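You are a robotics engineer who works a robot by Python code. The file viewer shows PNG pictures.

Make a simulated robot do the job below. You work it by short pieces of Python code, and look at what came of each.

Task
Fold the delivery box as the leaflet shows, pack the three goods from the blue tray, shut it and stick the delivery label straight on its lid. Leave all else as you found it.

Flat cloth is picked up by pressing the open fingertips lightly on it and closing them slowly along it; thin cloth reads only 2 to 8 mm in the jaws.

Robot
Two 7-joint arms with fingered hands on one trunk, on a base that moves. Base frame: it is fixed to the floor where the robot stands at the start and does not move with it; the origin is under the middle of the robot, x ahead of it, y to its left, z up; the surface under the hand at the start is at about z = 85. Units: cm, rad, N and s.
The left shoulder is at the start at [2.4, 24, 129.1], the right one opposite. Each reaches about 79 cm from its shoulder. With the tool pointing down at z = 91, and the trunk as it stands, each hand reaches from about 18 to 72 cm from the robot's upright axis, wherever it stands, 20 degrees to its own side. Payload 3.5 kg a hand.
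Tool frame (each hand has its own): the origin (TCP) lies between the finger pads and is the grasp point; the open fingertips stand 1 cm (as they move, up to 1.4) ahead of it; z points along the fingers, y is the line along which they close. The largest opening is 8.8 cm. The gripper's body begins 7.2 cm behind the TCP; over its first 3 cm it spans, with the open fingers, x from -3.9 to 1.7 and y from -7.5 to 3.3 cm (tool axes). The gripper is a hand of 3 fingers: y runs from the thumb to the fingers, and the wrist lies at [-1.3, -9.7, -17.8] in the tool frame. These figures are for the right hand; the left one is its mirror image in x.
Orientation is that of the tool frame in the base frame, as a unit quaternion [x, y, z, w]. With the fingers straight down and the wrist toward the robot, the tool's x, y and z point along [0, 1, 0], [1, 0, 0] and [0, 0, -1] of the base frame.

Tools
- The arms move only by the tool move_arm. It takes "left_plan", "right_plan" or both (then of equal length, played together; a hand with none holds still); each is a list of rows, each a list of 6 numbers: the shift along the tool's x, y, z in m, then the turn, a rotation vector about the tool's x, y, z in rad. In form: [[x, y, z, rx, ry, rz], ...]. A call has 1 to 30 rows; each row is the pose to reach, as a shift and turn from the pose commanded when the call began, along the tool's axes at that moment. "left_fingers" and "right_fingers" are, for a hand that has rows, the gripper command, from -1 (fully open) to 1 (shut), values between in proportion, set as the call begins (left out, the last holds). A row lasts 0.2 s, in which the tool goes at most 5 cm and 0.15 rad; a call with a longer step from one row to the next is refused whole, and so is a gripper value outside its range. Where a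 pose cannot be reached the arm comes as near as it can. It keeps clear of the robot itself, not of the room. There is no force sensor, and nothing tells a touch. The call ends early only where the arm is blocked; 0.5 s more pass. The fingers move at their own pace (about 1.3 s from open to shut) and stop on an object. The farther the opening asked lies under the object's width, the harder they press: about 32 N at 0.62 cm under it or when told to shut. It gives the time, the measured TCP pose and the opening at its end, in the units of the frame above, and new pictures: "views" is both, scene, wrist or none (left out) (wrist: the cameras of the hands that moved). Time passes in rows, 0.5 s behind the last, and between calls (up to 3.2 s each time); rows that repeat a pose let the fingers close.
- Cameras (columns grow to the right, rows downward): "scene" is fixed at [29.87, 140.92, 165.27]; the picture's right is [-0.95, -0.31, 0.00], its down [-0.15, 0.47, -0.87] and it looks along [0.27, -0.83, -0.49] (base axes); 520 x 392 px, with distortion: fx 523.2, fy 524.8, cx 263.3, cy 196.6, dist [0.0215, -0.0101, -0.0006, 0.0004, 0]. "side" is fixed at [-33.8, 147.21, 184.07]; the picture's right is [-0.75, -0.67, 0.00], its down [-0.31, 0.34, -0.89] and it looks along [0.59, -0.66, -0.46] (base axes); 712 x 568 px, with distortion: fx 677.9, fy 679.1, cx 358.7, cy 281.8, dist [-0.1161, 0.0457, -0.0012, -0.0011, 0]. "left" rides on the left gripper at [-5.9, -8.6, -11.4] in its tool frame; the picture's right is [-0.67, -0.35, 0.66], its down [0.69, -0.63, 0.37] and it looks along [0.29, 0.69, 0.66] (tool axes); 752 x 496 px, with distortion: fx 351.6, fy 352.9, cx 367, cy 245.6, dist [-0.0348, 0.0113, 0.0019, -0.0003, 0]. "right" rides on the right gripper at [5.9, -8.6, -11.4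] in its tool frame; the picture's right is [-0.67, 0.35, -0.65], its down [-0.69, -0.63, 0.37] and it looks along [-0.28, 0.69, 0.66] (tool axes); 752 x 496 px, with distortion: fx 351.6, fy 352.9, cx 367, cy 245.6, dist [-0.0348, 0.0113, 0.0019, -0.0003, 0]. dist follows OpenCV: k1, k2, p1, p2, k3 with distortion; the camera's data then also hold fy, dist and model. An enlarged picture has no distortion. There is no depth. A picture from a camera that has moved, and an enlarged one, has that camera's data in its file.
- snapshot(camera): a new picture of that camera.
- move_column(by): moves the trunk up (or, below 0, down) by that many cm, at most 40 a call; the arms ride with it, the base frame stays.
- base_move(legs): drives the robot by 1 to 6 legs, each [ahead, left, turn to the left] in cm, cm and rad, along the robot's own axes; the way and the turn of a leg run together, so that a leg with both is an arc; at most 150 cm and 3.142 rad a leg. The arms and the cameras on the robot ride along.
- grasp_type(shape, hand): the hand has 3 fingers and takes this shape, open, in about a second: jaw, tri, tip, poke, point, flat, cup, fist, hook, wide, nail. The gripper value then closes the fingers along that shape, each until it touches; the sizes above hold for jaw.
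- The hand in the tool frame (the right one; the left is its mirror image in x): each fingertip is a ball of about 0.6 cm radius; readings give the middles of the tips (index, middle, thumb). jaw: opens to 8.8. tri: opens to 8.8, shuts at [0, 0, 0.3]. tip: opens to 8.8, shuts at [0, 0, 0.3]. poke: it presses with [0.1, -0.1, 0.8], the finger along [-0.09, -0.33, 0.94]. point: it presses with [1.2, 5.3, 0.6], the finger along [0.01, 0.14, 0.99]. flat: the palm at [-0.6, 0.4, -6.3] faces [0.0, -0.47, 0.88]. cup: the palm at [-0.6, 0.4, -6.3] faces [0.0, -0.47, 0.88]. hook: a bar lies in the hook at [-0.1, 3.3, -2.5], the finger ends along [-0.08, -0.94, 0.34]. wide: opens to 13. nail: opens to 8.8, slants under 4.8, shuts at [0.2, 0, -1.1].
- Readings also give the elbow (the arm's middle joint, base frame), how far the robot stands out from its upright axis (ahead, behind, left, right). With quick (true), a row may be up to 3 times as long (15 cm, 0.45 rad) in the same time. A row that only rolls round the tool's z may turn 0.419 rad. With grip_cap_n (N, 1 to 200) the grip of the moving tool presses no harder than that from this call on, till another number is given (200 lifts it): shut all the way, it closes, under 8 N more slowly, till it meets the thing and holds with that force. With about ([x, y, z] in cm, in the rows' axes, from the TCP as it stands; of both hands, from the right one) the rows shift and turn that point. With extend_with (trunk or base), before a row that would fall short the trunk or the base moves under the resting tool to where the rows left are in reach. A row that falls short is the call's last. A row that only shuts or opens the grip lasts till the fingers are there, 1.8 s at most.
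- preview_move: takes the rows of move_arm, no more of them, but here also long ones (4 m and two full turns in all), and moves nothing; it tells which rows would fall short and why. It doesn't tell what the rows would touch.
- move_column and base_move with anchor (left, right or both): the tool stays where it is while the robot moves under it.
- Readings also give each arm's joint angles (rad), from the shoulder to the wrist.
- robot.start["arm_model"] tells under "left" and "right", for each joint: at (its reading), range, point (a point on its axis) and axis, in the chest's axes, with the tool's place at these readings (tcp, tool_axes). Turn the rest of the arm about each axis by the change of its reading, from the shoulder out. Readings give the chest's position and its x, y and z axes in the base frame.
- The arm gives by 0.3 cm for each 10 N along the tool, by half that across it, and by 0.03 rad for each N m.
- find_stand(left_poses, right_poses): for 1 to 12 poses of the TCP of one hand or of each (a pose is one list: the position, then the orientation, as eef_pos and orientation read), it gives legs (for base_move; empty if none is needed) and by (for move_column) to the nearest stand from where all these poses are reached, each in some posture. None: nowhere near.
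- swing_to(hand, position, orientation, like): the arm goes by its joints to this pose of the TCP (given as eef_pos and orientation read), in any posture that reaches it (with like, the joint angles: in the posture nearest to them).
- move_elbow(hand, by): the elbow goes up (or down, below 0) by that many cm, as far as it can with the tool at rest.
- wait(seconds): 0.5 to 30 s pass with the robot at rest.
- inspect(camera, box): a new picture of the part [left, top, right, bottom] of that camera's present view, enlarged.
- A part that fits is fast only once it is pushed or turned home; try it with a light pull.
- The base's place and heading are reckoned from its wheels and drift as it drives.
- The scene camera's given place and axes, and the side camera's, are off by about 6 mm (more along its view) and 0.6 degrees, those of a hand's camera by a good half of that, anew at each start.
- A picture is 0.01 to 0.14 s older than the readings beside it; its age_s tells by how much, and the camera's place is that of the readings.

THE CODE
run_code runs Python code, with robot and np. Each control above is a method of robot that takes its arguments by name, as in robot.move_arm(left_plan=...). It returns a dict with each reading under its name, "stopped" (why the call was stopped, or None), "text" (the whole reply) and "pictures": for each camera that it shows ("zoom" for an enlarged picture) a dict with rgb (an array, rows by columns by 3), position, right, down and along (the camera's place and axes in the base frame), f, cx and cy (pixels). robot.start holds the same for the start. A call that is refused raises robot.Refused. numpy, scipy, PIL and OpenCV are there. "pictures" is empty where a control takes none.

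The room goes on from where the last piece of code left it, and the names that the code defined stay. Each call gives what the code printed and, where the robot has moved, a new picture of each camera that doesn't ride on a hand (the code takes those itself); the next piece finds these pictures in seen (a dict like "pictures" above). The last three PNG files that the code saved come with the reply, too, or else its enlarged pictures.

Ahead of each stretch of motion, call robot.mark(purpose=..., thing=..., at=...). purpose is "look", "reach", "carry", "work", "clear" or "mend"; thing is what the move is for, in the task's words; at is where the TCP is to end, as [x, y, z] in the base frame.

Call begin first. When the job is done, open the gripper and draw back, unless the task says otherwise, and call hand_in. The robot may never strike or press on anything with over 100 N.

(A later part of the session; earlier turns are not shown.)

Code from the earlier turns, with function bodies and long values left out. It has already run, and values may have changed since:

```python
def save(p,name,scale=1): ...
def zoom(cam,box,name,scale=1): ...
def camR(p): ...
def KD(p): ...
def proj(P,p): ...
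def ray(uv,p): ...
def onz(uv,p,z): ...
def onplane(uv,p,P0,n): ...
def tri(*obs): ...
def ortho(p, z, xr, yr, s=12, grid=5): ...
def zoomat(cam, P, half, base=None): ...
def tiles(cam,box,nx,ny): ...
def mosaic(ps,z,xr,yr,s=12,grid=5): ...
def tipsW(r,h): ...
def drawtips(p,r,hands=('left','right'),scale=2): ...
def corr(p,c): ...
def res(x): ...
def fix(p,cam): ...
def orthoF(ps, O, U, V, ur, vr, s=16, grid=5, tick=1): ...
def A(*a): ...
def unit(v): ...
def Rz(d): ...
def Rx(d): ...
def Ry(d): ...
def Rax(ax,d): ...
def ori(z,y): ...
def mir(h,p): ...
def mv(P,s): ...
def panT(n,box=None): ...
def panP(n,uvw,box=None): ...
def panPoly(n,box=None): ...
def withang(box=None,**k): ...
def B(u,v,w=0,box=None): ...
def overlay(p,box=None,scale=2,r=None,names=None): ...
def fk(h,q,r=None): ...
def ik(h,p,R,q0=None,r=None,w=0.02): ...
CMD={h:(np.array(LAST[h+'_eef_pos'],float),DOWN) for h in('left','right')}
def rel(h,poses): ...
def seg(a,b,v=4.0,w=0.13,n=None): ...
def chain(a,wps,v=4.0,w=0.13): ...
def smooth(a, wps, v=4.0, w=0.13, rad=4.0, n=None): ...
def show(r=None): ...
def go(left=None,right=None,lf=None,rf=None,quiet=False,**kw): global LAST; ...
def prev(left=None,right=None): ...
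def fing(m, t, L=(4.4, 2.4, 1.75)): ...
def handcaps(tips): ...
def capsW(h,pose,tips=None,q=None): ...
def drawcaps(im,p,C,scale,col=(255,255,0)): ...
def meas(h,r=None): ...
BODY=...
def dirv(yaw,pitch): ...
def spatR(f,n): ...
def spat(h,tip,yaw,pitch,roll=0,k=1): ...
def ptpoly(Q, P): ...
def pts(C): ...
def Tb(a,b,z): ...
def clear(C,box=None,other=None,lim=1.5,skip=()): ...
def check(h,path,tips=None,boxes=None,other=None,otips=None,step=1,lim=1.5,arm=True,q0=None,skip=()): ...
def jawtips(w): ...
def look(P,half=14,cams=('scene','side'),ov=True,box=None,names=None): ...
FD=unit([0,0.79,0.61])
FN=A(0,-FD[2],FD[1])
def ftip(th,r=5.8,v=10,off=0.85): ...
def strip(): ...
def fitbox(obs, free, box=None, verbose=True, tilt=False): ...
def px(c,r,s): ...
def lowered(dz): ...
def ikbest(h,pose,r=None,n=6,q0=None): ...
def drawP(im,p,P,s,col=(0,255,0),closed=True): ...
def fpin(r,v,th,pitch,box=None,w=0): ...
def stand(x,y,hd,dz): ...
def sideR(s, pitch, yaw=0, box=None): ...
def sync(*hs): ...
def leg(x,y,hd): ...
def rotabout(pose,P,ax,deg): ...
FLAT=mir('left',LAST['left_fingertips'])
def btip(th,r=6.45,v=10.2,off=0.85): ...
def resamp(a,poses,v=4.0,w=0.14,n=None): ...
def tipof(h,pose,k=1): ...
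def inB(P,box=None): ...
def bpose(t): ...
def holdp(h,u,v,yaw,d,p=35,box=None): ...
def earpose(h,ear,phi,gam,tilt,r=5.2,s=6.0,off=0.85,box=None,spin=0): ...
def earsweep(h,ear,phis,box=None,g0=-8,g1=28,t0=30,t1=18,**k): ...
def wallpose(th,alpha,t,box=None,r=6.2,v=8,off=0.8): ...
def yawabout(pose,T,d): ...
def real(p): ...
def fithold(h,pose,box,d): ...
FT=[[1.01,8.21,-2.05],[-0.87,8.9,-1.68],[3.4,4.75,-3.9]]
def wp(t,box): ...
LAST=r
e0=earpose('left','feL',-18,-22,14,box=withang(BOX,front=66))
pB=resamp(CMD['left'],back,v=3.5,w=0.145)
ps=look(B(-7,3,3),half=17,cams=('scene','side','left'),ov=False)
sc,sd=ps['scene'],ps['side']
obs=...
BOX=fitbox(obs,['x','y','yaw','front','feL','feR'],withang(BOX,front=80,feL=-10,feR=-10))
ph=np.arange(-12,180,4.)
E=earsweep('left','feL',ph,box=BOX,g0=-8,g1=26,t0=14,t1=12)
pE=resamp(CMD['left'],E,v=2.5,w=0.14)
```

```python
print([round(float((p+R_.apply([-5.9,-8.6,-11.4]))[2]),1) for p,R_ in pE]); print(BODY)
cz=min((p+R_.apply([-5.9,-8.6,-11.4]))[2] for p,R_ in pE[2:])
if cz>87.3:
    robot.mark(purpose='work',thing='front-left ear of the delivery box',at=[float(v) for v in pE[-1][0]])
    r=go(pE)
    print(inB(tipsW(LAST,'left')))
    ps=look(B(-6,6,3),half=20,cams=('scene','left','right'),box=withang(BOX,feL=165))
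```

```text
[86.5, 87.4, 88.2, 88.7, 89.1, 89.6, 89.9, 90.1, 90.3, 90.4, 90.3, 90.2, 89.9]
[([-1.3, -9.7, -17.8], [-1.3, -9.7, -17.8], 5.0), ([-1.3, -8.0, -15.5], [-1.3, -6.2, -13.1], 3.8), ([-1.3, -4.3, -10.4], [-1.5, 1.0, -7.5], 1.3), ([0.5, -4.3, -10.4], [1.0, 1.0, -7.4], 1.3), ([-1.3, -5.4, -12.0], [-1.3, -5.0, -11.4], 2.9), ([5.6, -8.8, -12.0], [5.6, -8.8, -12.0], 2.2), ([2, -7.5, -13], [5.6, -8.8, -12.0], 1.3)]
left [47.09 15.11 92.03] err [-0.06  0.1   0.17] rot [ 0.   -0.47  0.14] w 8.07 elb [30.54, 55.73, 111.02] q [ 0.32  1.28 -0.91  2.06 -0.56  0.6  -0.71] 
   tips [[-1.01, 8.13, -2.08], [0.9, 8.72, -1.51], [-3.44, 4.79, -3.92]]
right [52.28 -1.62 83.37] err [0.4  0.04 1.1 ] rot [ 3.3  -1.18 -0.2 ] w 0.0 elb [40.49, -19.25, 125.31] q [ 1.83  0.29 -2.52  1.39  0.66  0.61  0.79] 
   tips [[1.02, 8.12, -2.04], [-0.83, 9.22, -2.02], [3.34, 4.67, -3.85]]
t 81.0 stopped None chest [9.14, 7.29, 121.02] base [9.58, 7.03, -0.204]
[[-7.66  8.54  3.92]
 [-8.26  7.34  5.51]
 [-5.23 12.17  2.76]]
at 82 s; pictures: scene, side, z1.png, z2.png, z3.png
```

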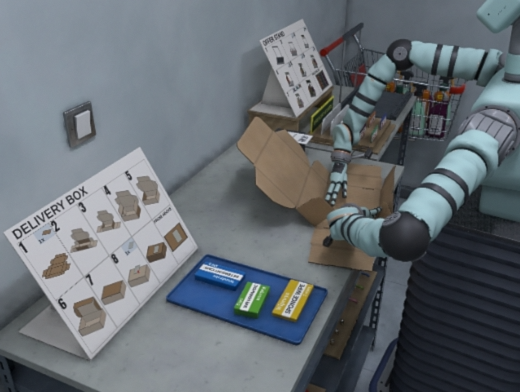

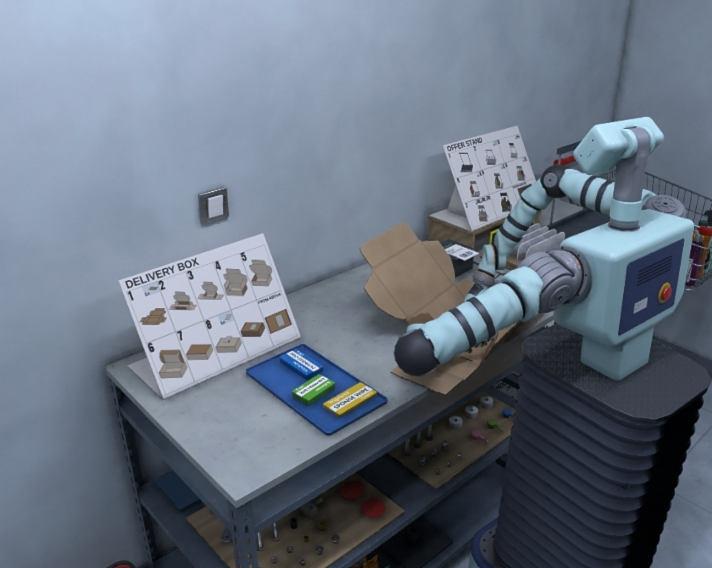

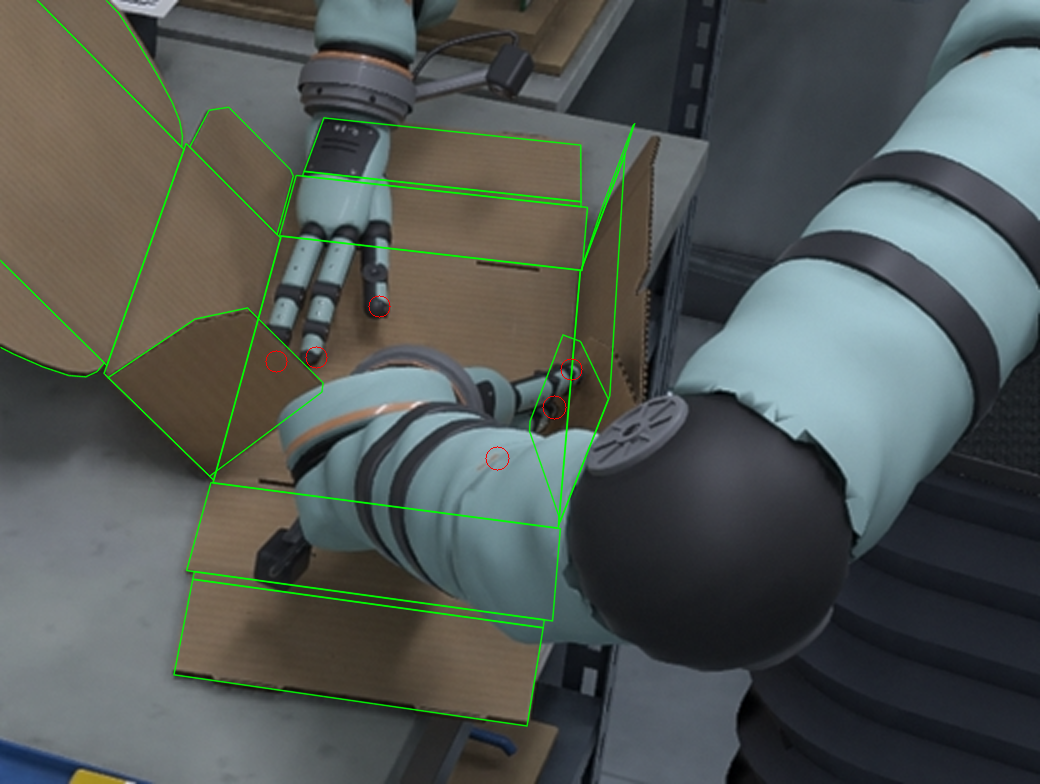

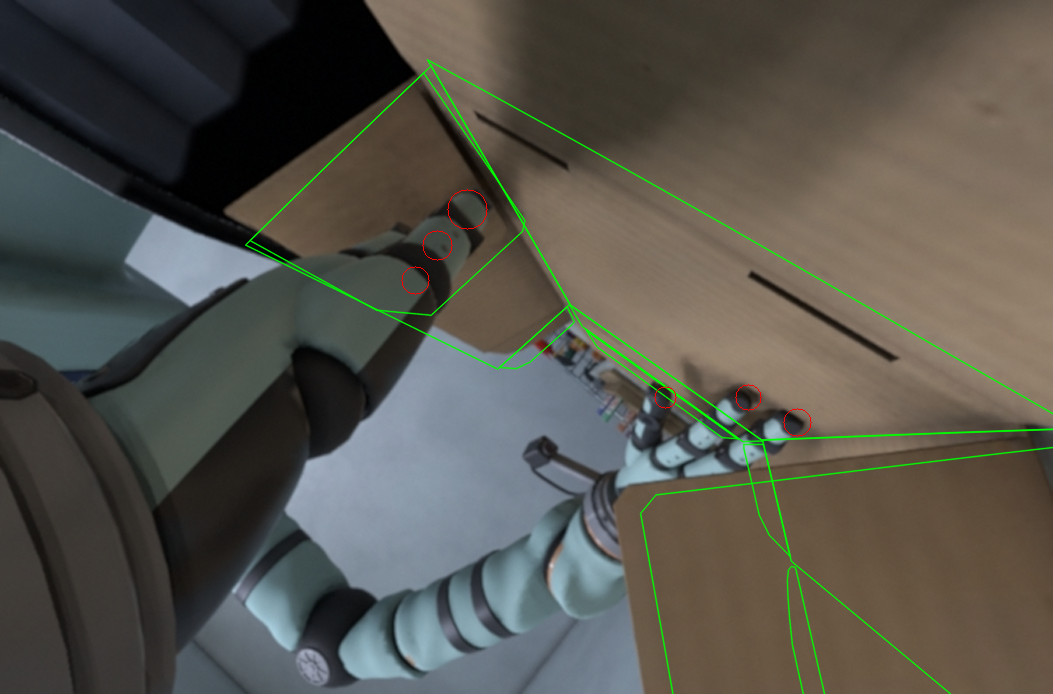

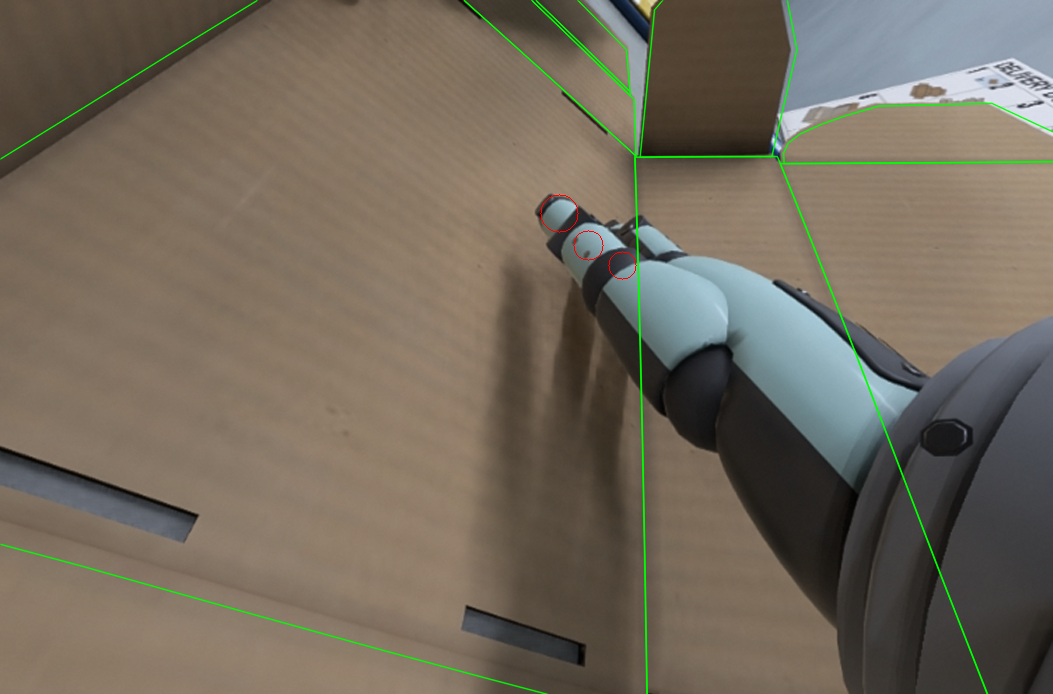

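```python
sc,lc=ps['scene'],ps['left']
obs=[('feR',(-15.8,-18.9),px(655,138,2),sc),('front',(-16.4,13.25),px(226,210,1.4),lc),('front',(-16.4,-13.25),px(497,353,1.4),lc)]
b=fitbox(obs,['front'],withang(BOX,front=66,feL=160))
T=tipsW(LAST,'left')
for a in (150,155,160,165,170):
    bb=withang(b,feL=a); p,R_=panT('feL',bb); print(a,R_.inv().apply(T-p).round(2).tolist())
ps=look(B(-9,9,4),half=8,cams=('scene','left'),box=withang(b,feL=160))
```

```text
p [47.93  5.04 85.05] ypr [5.13 0.   0.  ] {'front': np.float64(68.2), 'back': np.float64(43.1), 'beL': np.float64(91.6), 'lid': np.float64(0.4), 'beR': 0, 'tuck': 0, 'feL': 160, 'feR': np.float64(-6.3)} 
res [ 0.01 -0.29  0.09  0.09 -0.75  0.15]
150 [[-11.86, 18.48, 0.37], [-13.56, 19.53, 0.95], [-9.87, 16.24, -3.02]]
155 [[-11.86, 18.49, -0.08], [-13.56, 19.58, 0.4], [-9.87, 15.96, -3.27]]
160 [[-11.86, 18.46, -0.54], [-13.56, 19.59, -0.16], [-9.87, 15.67, -3.49]]
165 [[-11.86, 18.39, -0.99], [-13.56, 19.56, -0.71], [-9.87, 15.36, -3.69]]
170 [[-11.86, 18.29, -1.44], [-13.56, 19.47, -1.26], [-9.87, 15.03, -3.86]]
at 82 s; pictures: z1.png, z2.png
```

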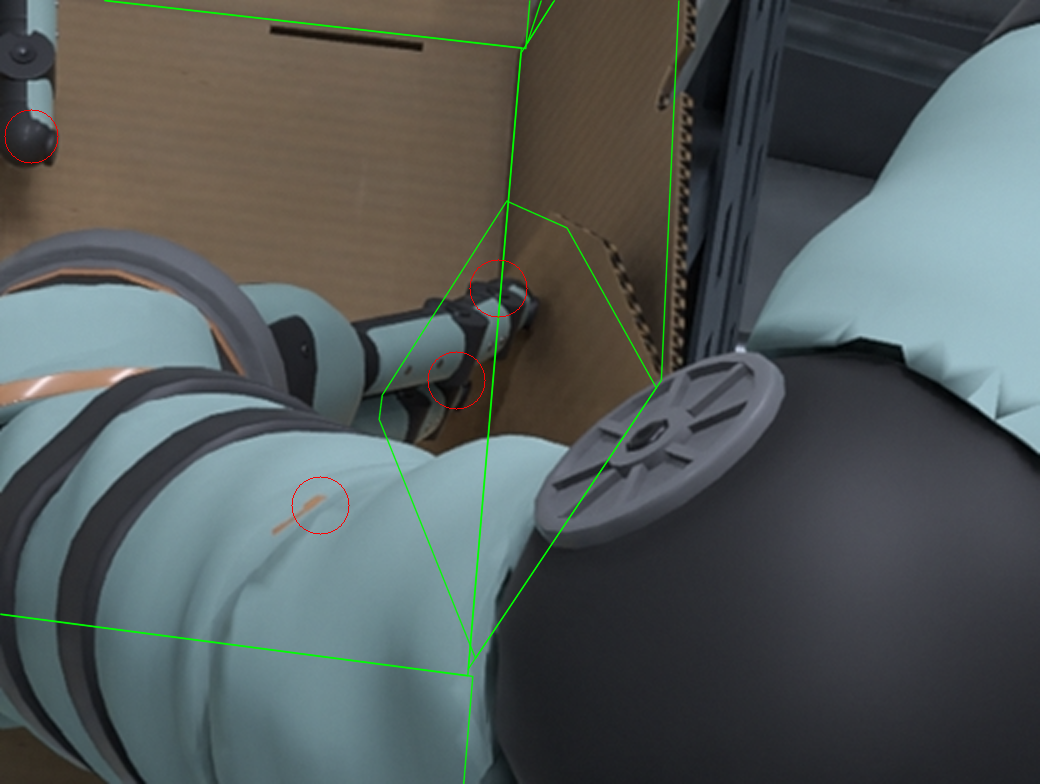

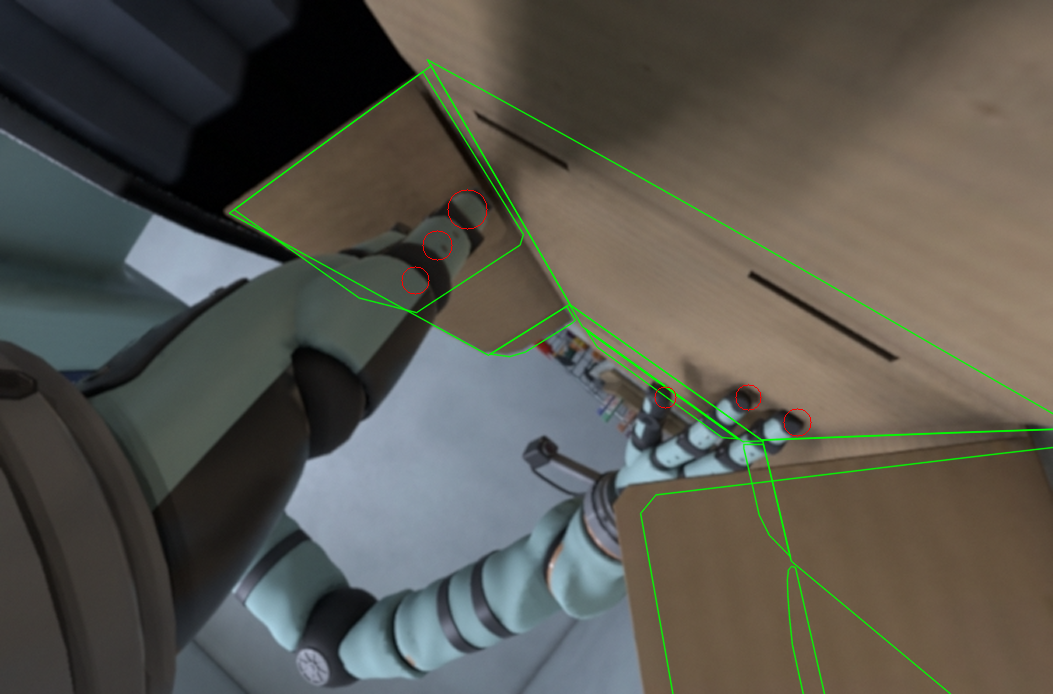

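```python
def yawB(b=None): return (b or BOX)['R'].as_euler('ZYX',degrees=True)[0]
def bsp(h,u,v,w,yaw,pitch,roll,box=None,k=1):
    # flat hand, mirrored for the sides: yaw and roll are given for the left hand
    s=1 if h=='left' else -1
    return spat(h,B(u,s*v,w,box),yawB(box)+s*yaw,pitch,s*roll,k)
def hdesc(h,pose,box=None):
    b=box or BOX; f=b['R'].inv().apply(pose[1].apply(FD)); n=b['R'].inv().apply(pose[1].apply(FN)); n0=unit(A(0,0,-1)+f*f[2])
    return inB(pose[0]+pose[1].apply(mir(h,FLAT[1])),b).round(1),round(np.degrees(np.arctan2(f[1],f[0]))),round(np.degrees(-np.arcsin(f[2]))),round(np.degrees(np.arctan2(np.cross(n0,n)@f,n0@n)))
print(hdesc('left',CMD['left']),hdesc('left',E[25]),hdesc('left',e0))
for v in (21,25,27,29):
    us=np.linspace(-10,0,101); P=np.array([B(u,v) for u in us]); i=np.argmin(abs(P[:,0]-38.37-0.107*P[:,1])); print(v,'table edge u',us[i])
rel_=E[::-1][1:24]
W=rel_+[bsp('left',-4.2,17.0,6.0,-92,14,80),bsp('left',-6,22,5.5,-78,12,72),bsp('left',-9.5,26,3.5,-62,6,62),bsp('left',-11.2,28.5,0.5,-54,2,55),bsp('left',-10.5,29,-1.6,-50,0,50),bsp('left',-6.4,26.8,-1.6,-50,0,50)]
print(hdesc('left',rel_[-1]))
pD=smooth(CMD['left'],W,v=3.2,w=0.13,rad=1.5); print(len(pD))
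bx=withang(BOX,front=76,feL=90)
check('left',pD,FT,bx,q0=np.array(LAST['left_joint angles']),lim=2)
r=prev(pD)
```

```text
(array([-8.3,  7.3,  5.3]), -113, 17, 95) (array([-3.7, 14.3,  6.3]), -94, 14, 100) (array([-13.4,  18.8,   3.7]), -64, 4, 118)
21 table edge u -5.0
25 table edge u -4.199999999999999
27 table edge u -3.8
29 table edge u -3.3999999999999995
(array([-3.8, 14.7,  6.3]), -94, 14, 100)
19
0 [48.4 16.2 92.2] feL:-0.9(middle1)
1 [49.3 17.6 92.5] feL:-0.7(middle1)
2 [49.9 19.4 92.8] feL:-0.8(middle2)
3 [50.1 21.5 93. ] feL:-0.8(middle2)
4 [49.9 23.3 93.1] feL:-0.6(middle3)
5 [49.4 25.2 93. ] feL:0.7(middle3)
6 [49.  26.3 92.2] feL:1.5(middle3)
7 [48.6 27.2 91.4] 
8 [48.1 28.4 90.6] 
9 [46.5 30.7 89.9] inL:1.9(thumb2)
10 [44.8 33.1 89.3] inL:1.7(thumb2)
11 [43.  34.9 88.5] inL:1.3(thumb2)
12 [40.7 36.3 87.2] inL:1.9(thumb2)
13 [38.4 37.7 86. ] 
14 [36.5 38.8 84.4] 
15 [34.6 39.9 82.1] 
16 [33.9 40.4 79.5] 
17 [35.3 39.8 78.5] inL:1.2(middle3)
18 [38.1 38.6 78.5] inL:0.5(middle2) table:1.9(middle3)
q [-0.75  0.85 -0.27  1.8   0.14  0.75 -0.91]
every row is in reach
left fingertips at the last pose, as now bent (base frame): [[37.7, 31.0, 82.0], [39.0, 31.0, 83.7], [34.3, 32.9, 79.8]]
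at 82 s; pictures: scene, side
```

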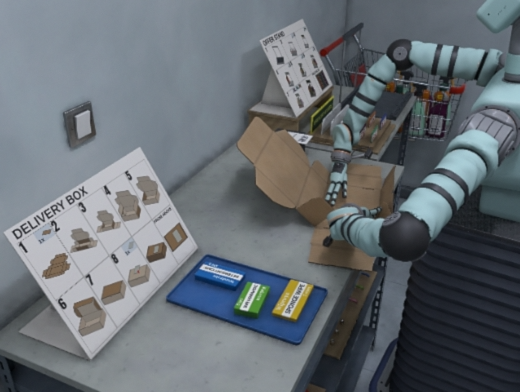

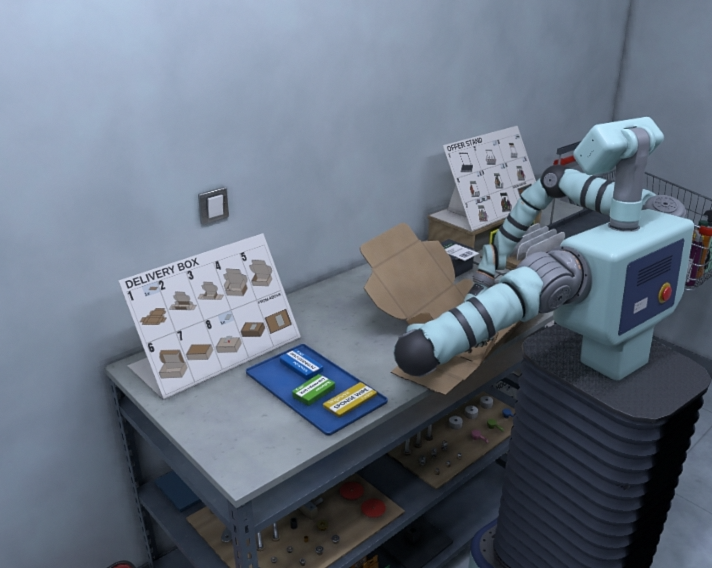

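```python
robot.mark(purpose='reach',thing='left side wall of the delivery box',at=[float(v) for v in pD[-1][0]])
r=go(pD)
print(inB(tipsW(LAST,'left')))
ps=look(B(-3,8,3),half=22,cams=('scene','side','left'),box=bx)
```

```text
left [37.9  38.59 78.38] err [-0.23 -0.01 -0.14] rot [ 0.16 -0.15 -0.04] w 8.07 elb [4.8, 54.3, 107.52] q [-0.75  0.88 -0.3   1.81  0.19  0.78 -0.97] 
   tips [[-1.01, 8.13, -2.08], [0.88, 8.92, -1.72], [-3.44, 4.79, -3.92]]
right [52.28 -1.63 83.4 ] err [0.4  0.03 1.13] rot [ 3.3  -1.18 -0.2 ] w 0.0 elb [40.45, -19.54, 125.23] q [ 1.83  0.29 -2.52  1.39  0.66  0.61  0.8 ] 
   tips [[0.97, 8.16, -2.07], [-0.83, 9.22, -2.02], [3.34, 4.67, -3.85]]
t 85.8 stopped None chest [9.07, 7.31, 120.89] base [9.58, 7.03, -0.204]
[[ -8.06  26.68  -3.21]
 [ -6.71  26.71  -1.64]
 [-11.33  28.85  -5.46]]
at 86 s; pictures: scene, side, z1.png, z2.png, z3.png
```

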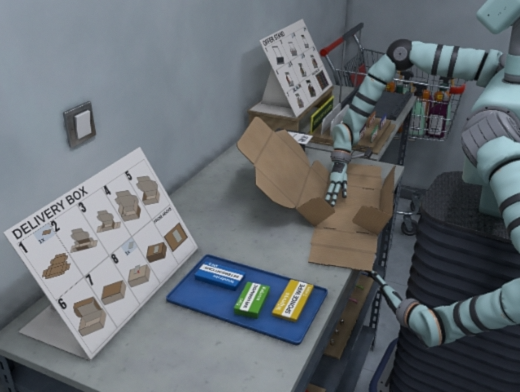

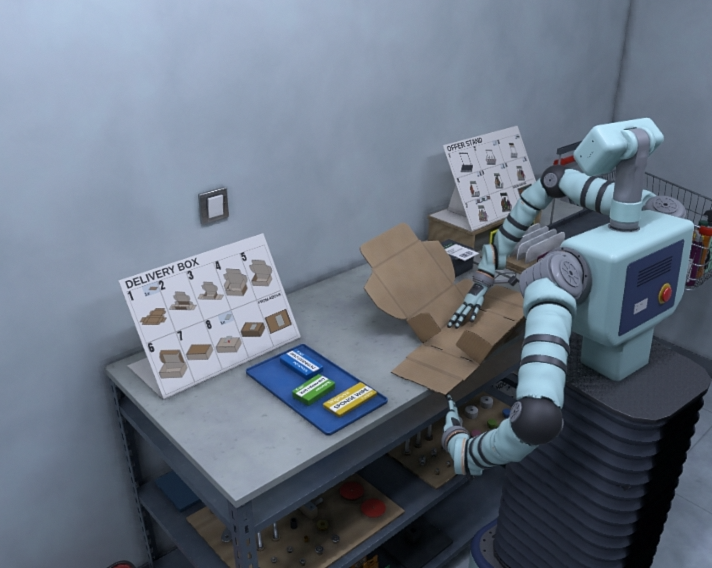

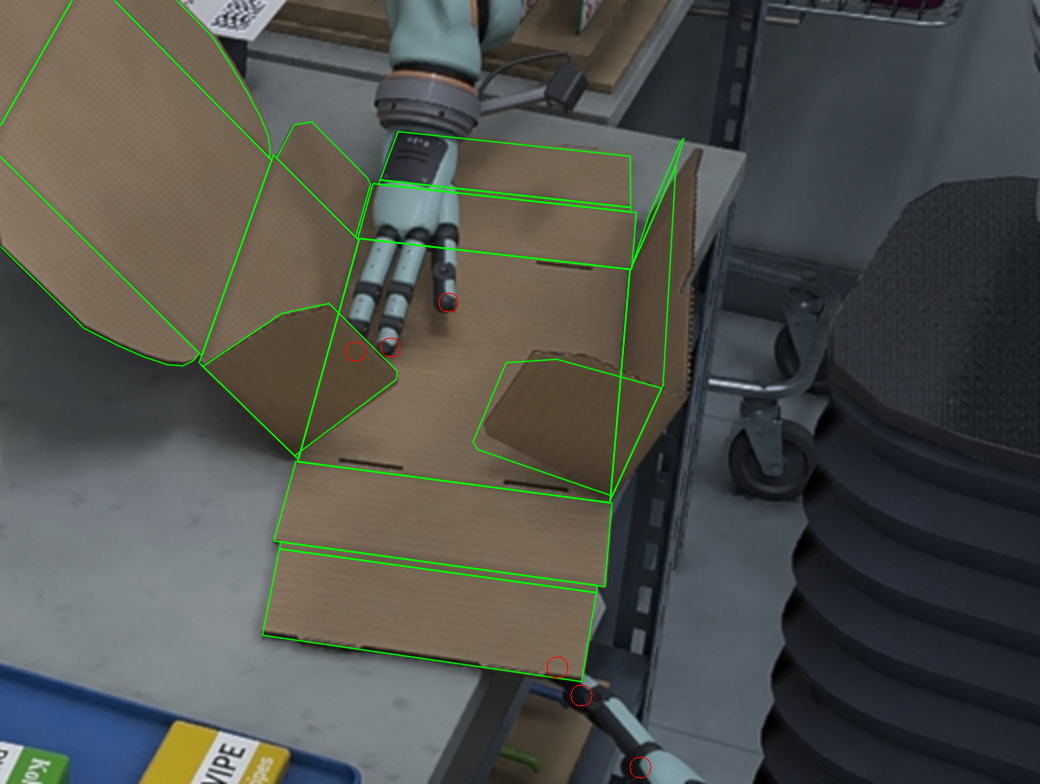

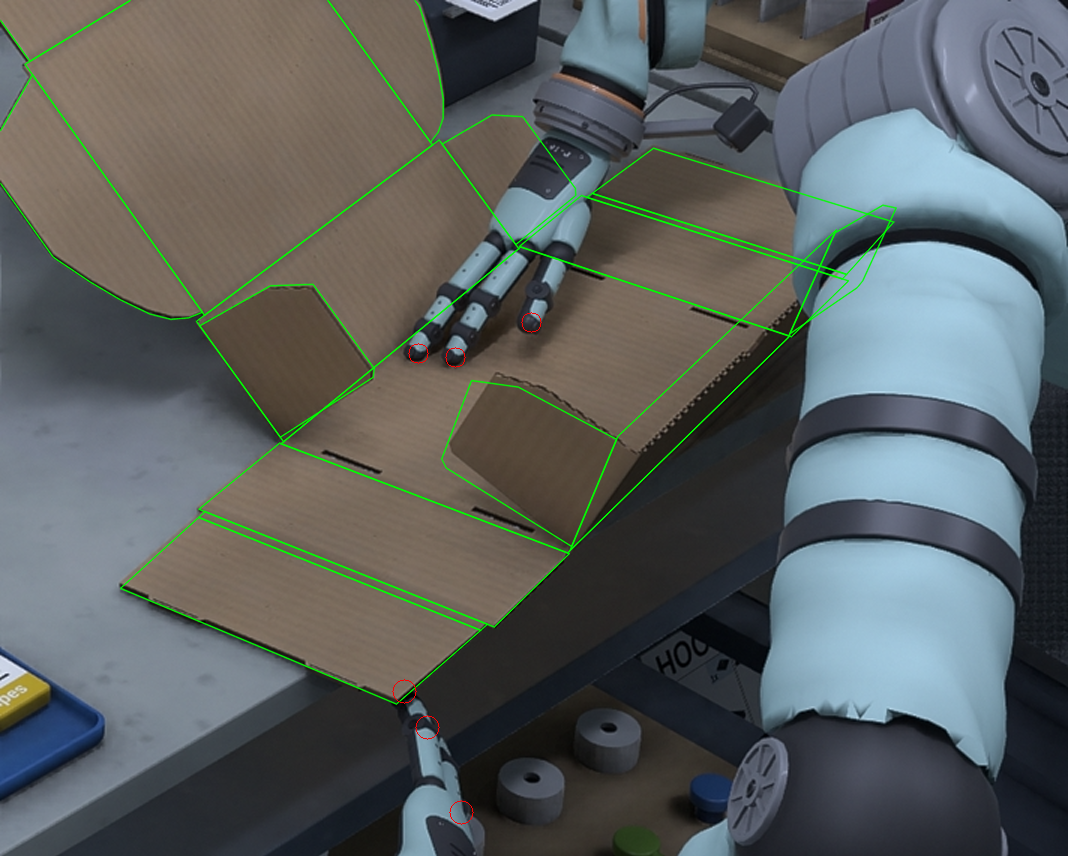

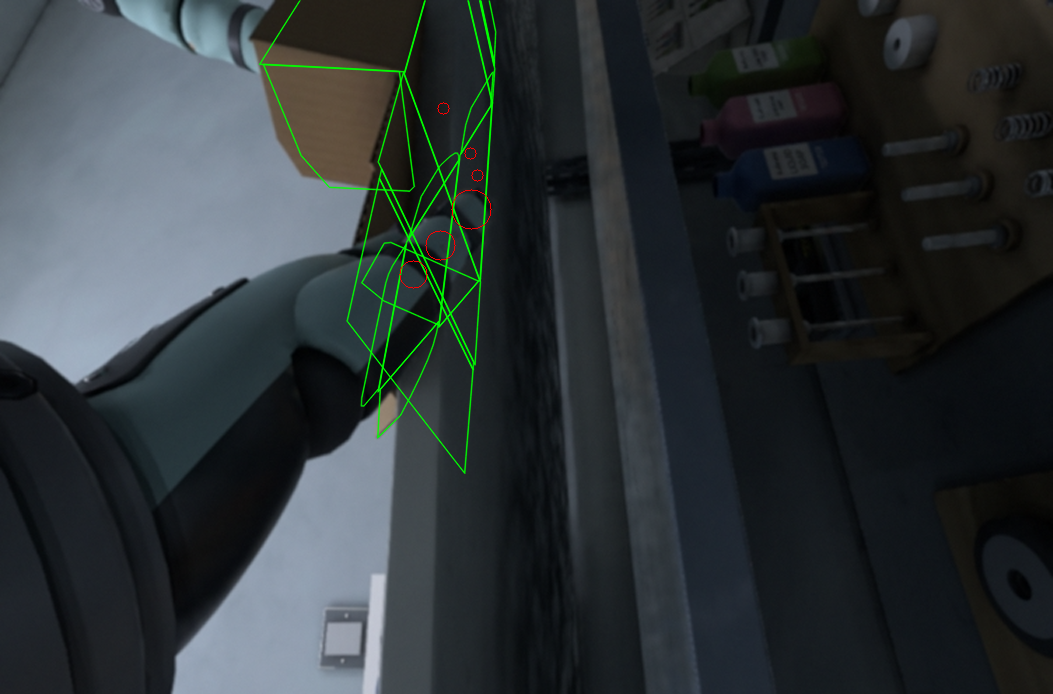

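```python
sc,sd=ps['scene'],ps['side']
obs=[('front',(-16.4,13.25),px(688,397,2),sc),('feL',(-14.6,21.3),px(532,351,2),sc),('feL',(-9.2,21.3),px(484,423,2),sc),('front',(-16.4,13.25),px(638,452,1.5),sd),('feL',(-14.6,21.3),px(496,375,1.5),sd),('feL',(-9.2,21.3),px(450,445,1.5),sd),('feR',(-15.8,-18.9),px(699,150,2),sc)]
BOX=fitbox(obs,['front','feL','feR'],bx)
def liftpose(h,c,box=None,r=13.0):
    # chord angle c of the fingertip about the side hinge
    u=np.interp(c,[-7,8,40,95],[-6.4,-6.0,-2.5,-1.5]); rr=np.interp(c,[-7,40,95],[13.4,12.9,12.3])
    return bsp(h,u,13.5+rr*np.cos(np.radians(c)),rr*np.sin(np.radians(c)),np.interp(c,[-7,95],[-50,-68]),np.interp(c,[-7,30,95],[0,2,16]),np.interp(c,[-7,95],[50,20]),box)
cs=np.arange(-4,89,4.)
L=[liftpose('left',c) for c in cs]
def curl(c,s='L'): c=max(c+4,0); return {'out'+s:c*0.85,'top'+s:c*0.2,'in'+s:c*0.2}
check('left',L,FT,[withang(BOX,**curl(c)) for c in cs],step=2,q0=np.array(LAST['left_joint angles']),lim=2)
pL=resamp(CMD['left'],L,v=2.5,w=0.13); print(len(pL)); r=prev(pL)
```

```text
p [47.93  5.04 85.05] ypr [5.13 0.   0.  ] {'front': np.float64(66.2), 'back': np.float64(43.1), 'beL': np.float64(91.6), 'lid': np.float64(0.4), 'beR': 0, 'tuck': 0, 'feL': np.float64(88.7), 'feR': np.float64(-6.2)} 
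res [-0.11 -0.12  0.11  0.03  0.02  0.12  0.08 -0.02 -0.02 -0.04  0.03 -0.11  0.11 -0.19]
0 [38.2 38.6 79.1] inL:-0.1(middle2) table:1.9(middle3)
2 [38.4 38.5 80.9] inL:0.1(middle3) table:1.9(middle3)
4 [39.  38.1 82.6] inL:0.1(middle3)
6 [39.9 37.5 84.2] inL:0.1(middle3)
8 [40.8 36.7 85.7] inL:0.1(middle3)
10 [41.7 35.7 87.2] inL:0.0(middle3)
12 [42.2 34.5 88.6] inL:0.0(middle3)
14 [42.3 33.2 89.8] inL:-0.0(middle3)
16 [42.5 31.8 90.8] inL:-0.0(middle3)
18 [42.6 30.2 91.6] inL:-0.0(middle3)
20 [42.8 28.6 92.2] inL:-0.1(middle3)
22 [43.  26.9 92.5] inL:-0.1(index3)
23 [43.  26.1 92.6] inL:-0.1(index3)
q [-0.54  1.37 -0.11  2.46  0.89 -0.21 -0.28]
9
every row is in reach
left fingertips at the last pose, as now bent (base frame): [[43.0, 18.9, 96.9], [45.0, 18.8, 97.5], [39.4, 21.5, 96.5]]
at 86 s; pictures: scene, side
```

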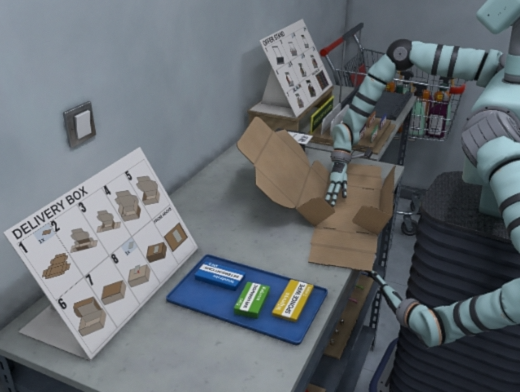

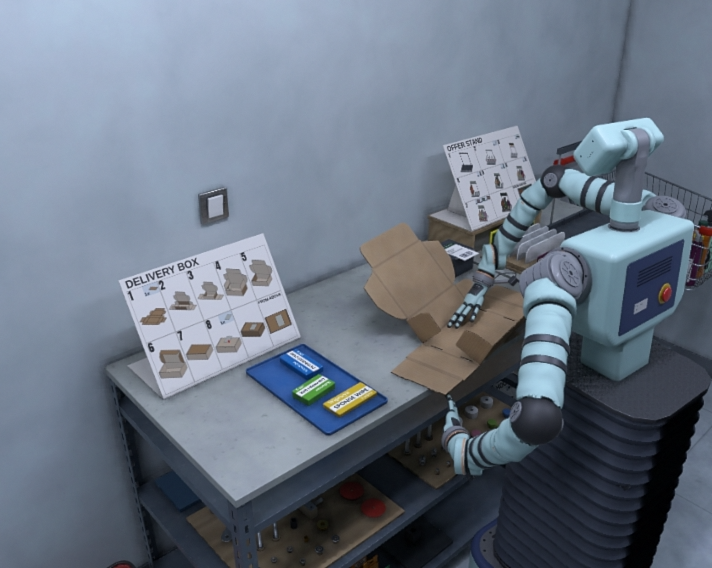

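```python
robot.mark(purpose='work',thing='left side wall of the delivery box',at=[float(v) for v in pL[-1][0]])
r=go(pL)
print(inB(tipsW(LAST,'left')))
ps=look(B(0,12,7),half=20,cams=('scene','side','left'),box=withang(BOX,**curl(86)))
```

```text
left [43.12 26.02 92.67] err [ 0.08 -0.09  0.03] rot [-0.08 -0.26  0.02] w 8.07 elb [16.76, 59.94, 115.11] q [-0.55  1.34 -0.09  2.46  0.94 -0.23 -0.33] 
   tips [[-1.01, 8.13, -2.08], [0.94, 8.95, -1.63], [-3.44, 4.79, -3.92]]
right [52.3  -1.64 83.39] err [0.42 0.02 1.12] rot [ 3.3  -1.18 -0.09] w 0.0 elb [40.45, -19.54, 125.23] q [ 1.83  0.29 -2.52  1.38  0.66  0.61  0.8 ] 
   tips [[0.99, 8.26, -2.27], [-0.83, 9.22, -2.02], [3.34, 4.67, -3.85]]
t 88.1 stopped None chest [9.07, 7.37, 120.91] base [9.58, 7.03, -0.204]
[[-3.53 14.07 11.91]
 [-1.48 13.74 12.52]
 [-6.98 16.95 11.42]]
at 88 s; pictures: scene, side, z1.png, z2.png, z3.png
```

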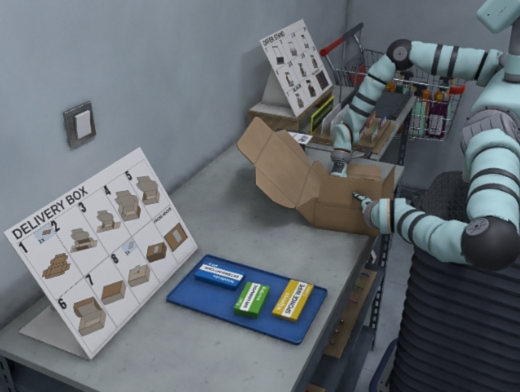

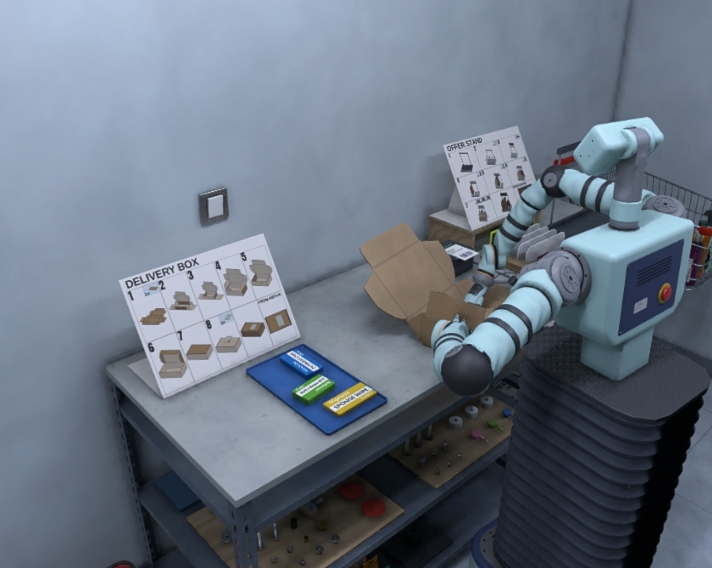

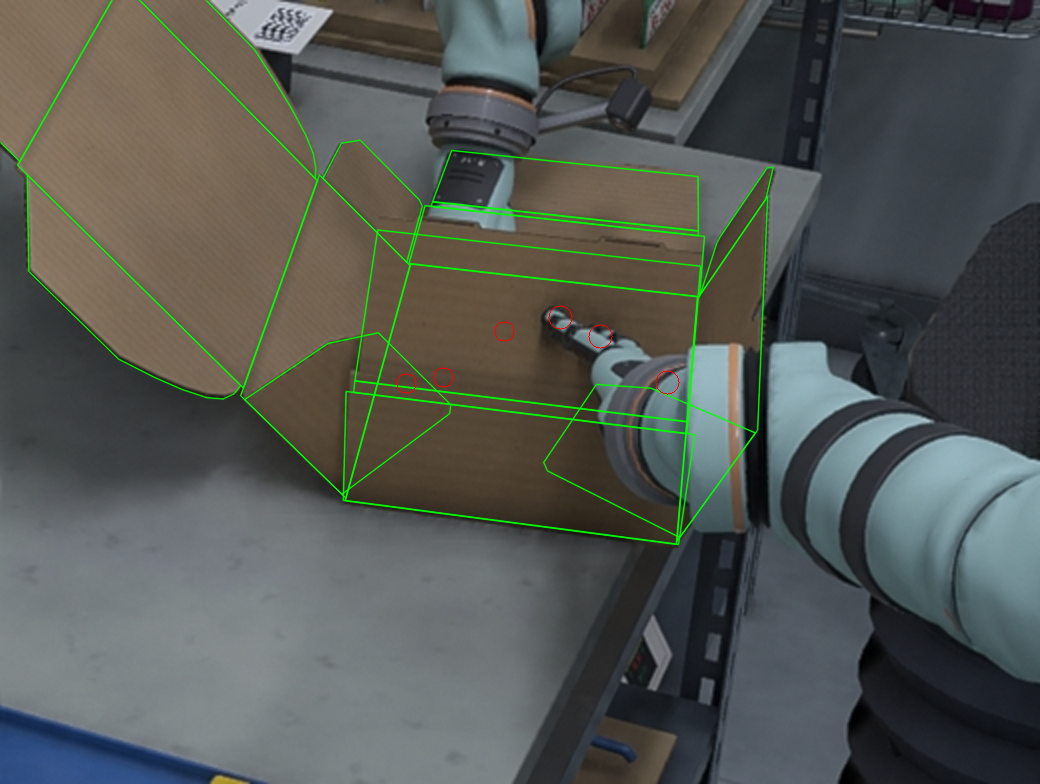

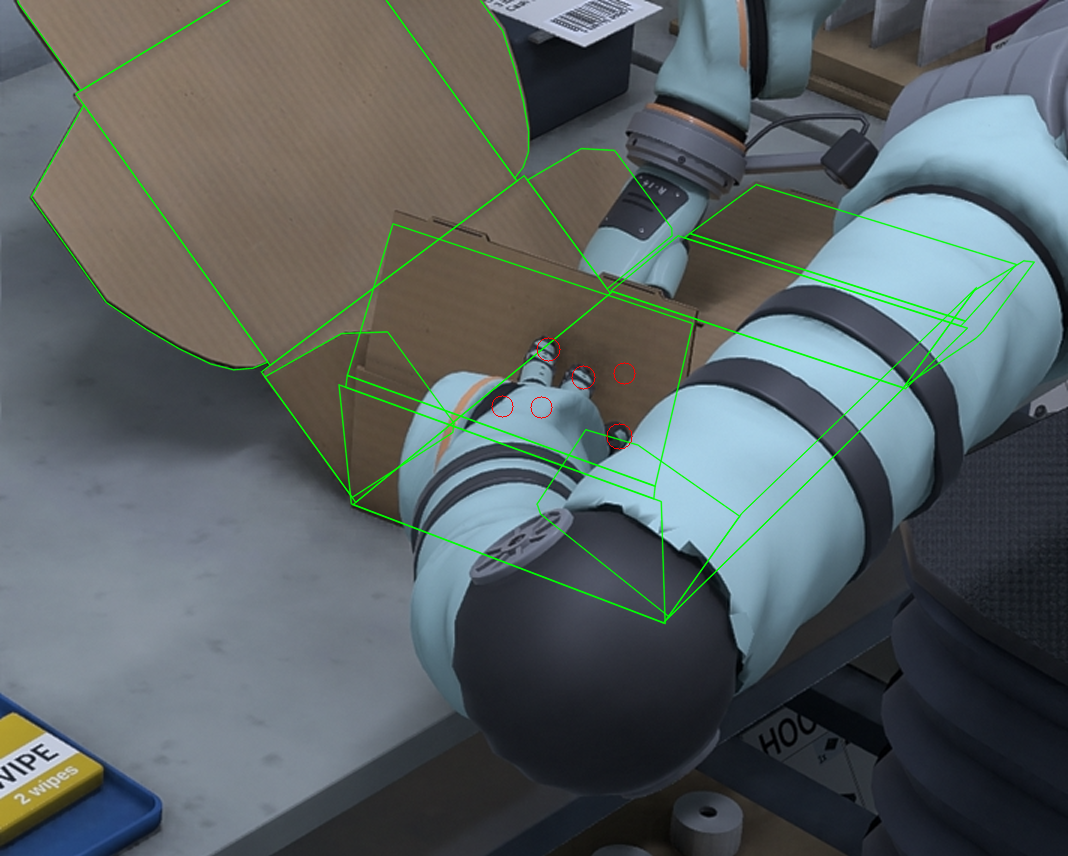

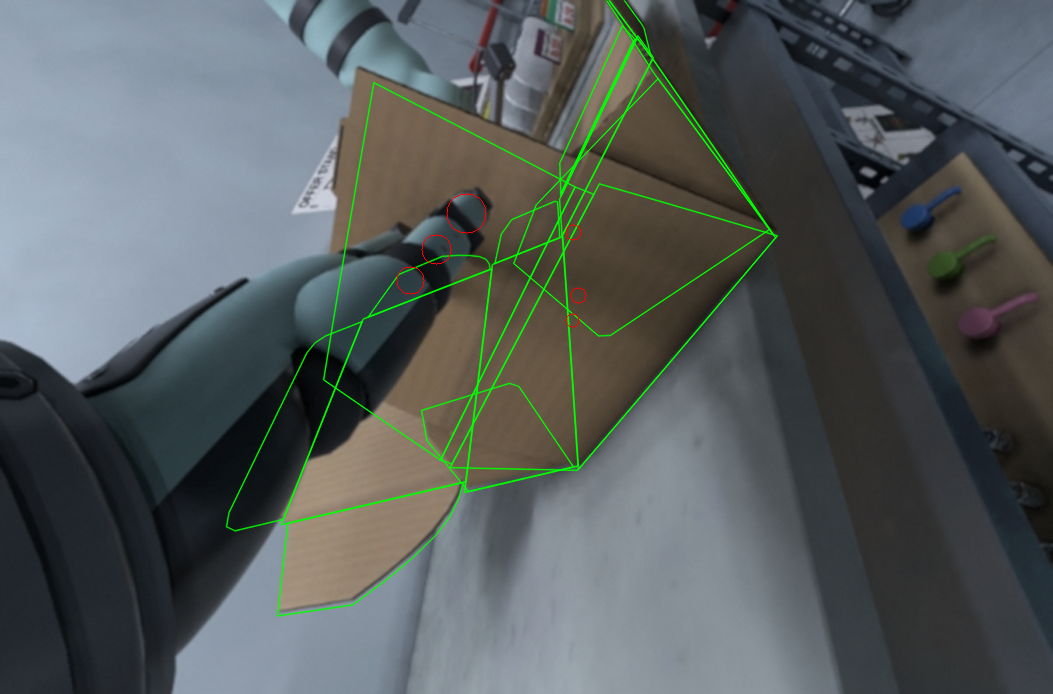

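```python
sc,sd,lc=ps['scene'],ps['side'],ps['left']
obs=[('outL',(8.65,21.45),px(350,370,2),sc),('inL',(7.93,29.8),px(378,216,2),sc),('inL',(-7.93,29.8),px(704,253,2),sc),('inL',(7.93,29.8),px(395,212,1.5),sd),('inL',(-7.93,29.8),px(697,311,1.5),sd),('outL',(8.65,21.45),px(354,366,1.5),sd),('inL',(-7.93,29.8),px(358,68,1.4),lc)]
b=fitbox(obs,['outL','topL','inL'],withang(BOX,outL=85,topL=8,inL=8))
ps2=look(B(0,12,16),half=6,cams=('scene','side'),ov=False)
```

```text
p [47.93  5.04 85.05] ypr [5.13 0.   0.  ] {'front': np.float64(66.2), 'back': np.float64(43.1), 'beL': np.float64(91.6), 'lid': np.float64(0.4), 'beR': 0, 'tuck': 0, 'feL': np.float64(88.7), 'feR': np.float64(-6.2), 'outL': np.float64(88.2), 'topL': np.float64(-9.1), 'inL': np.float64(24.3)} 
res [ 0.03  0.08  0.03  0.04 -0.11 -0.01  0.04 -0.07 -0.04 -0.07  0.11  0.05  0.01  0.18]
at 88 s; pictures: z1.png, z2.png
```

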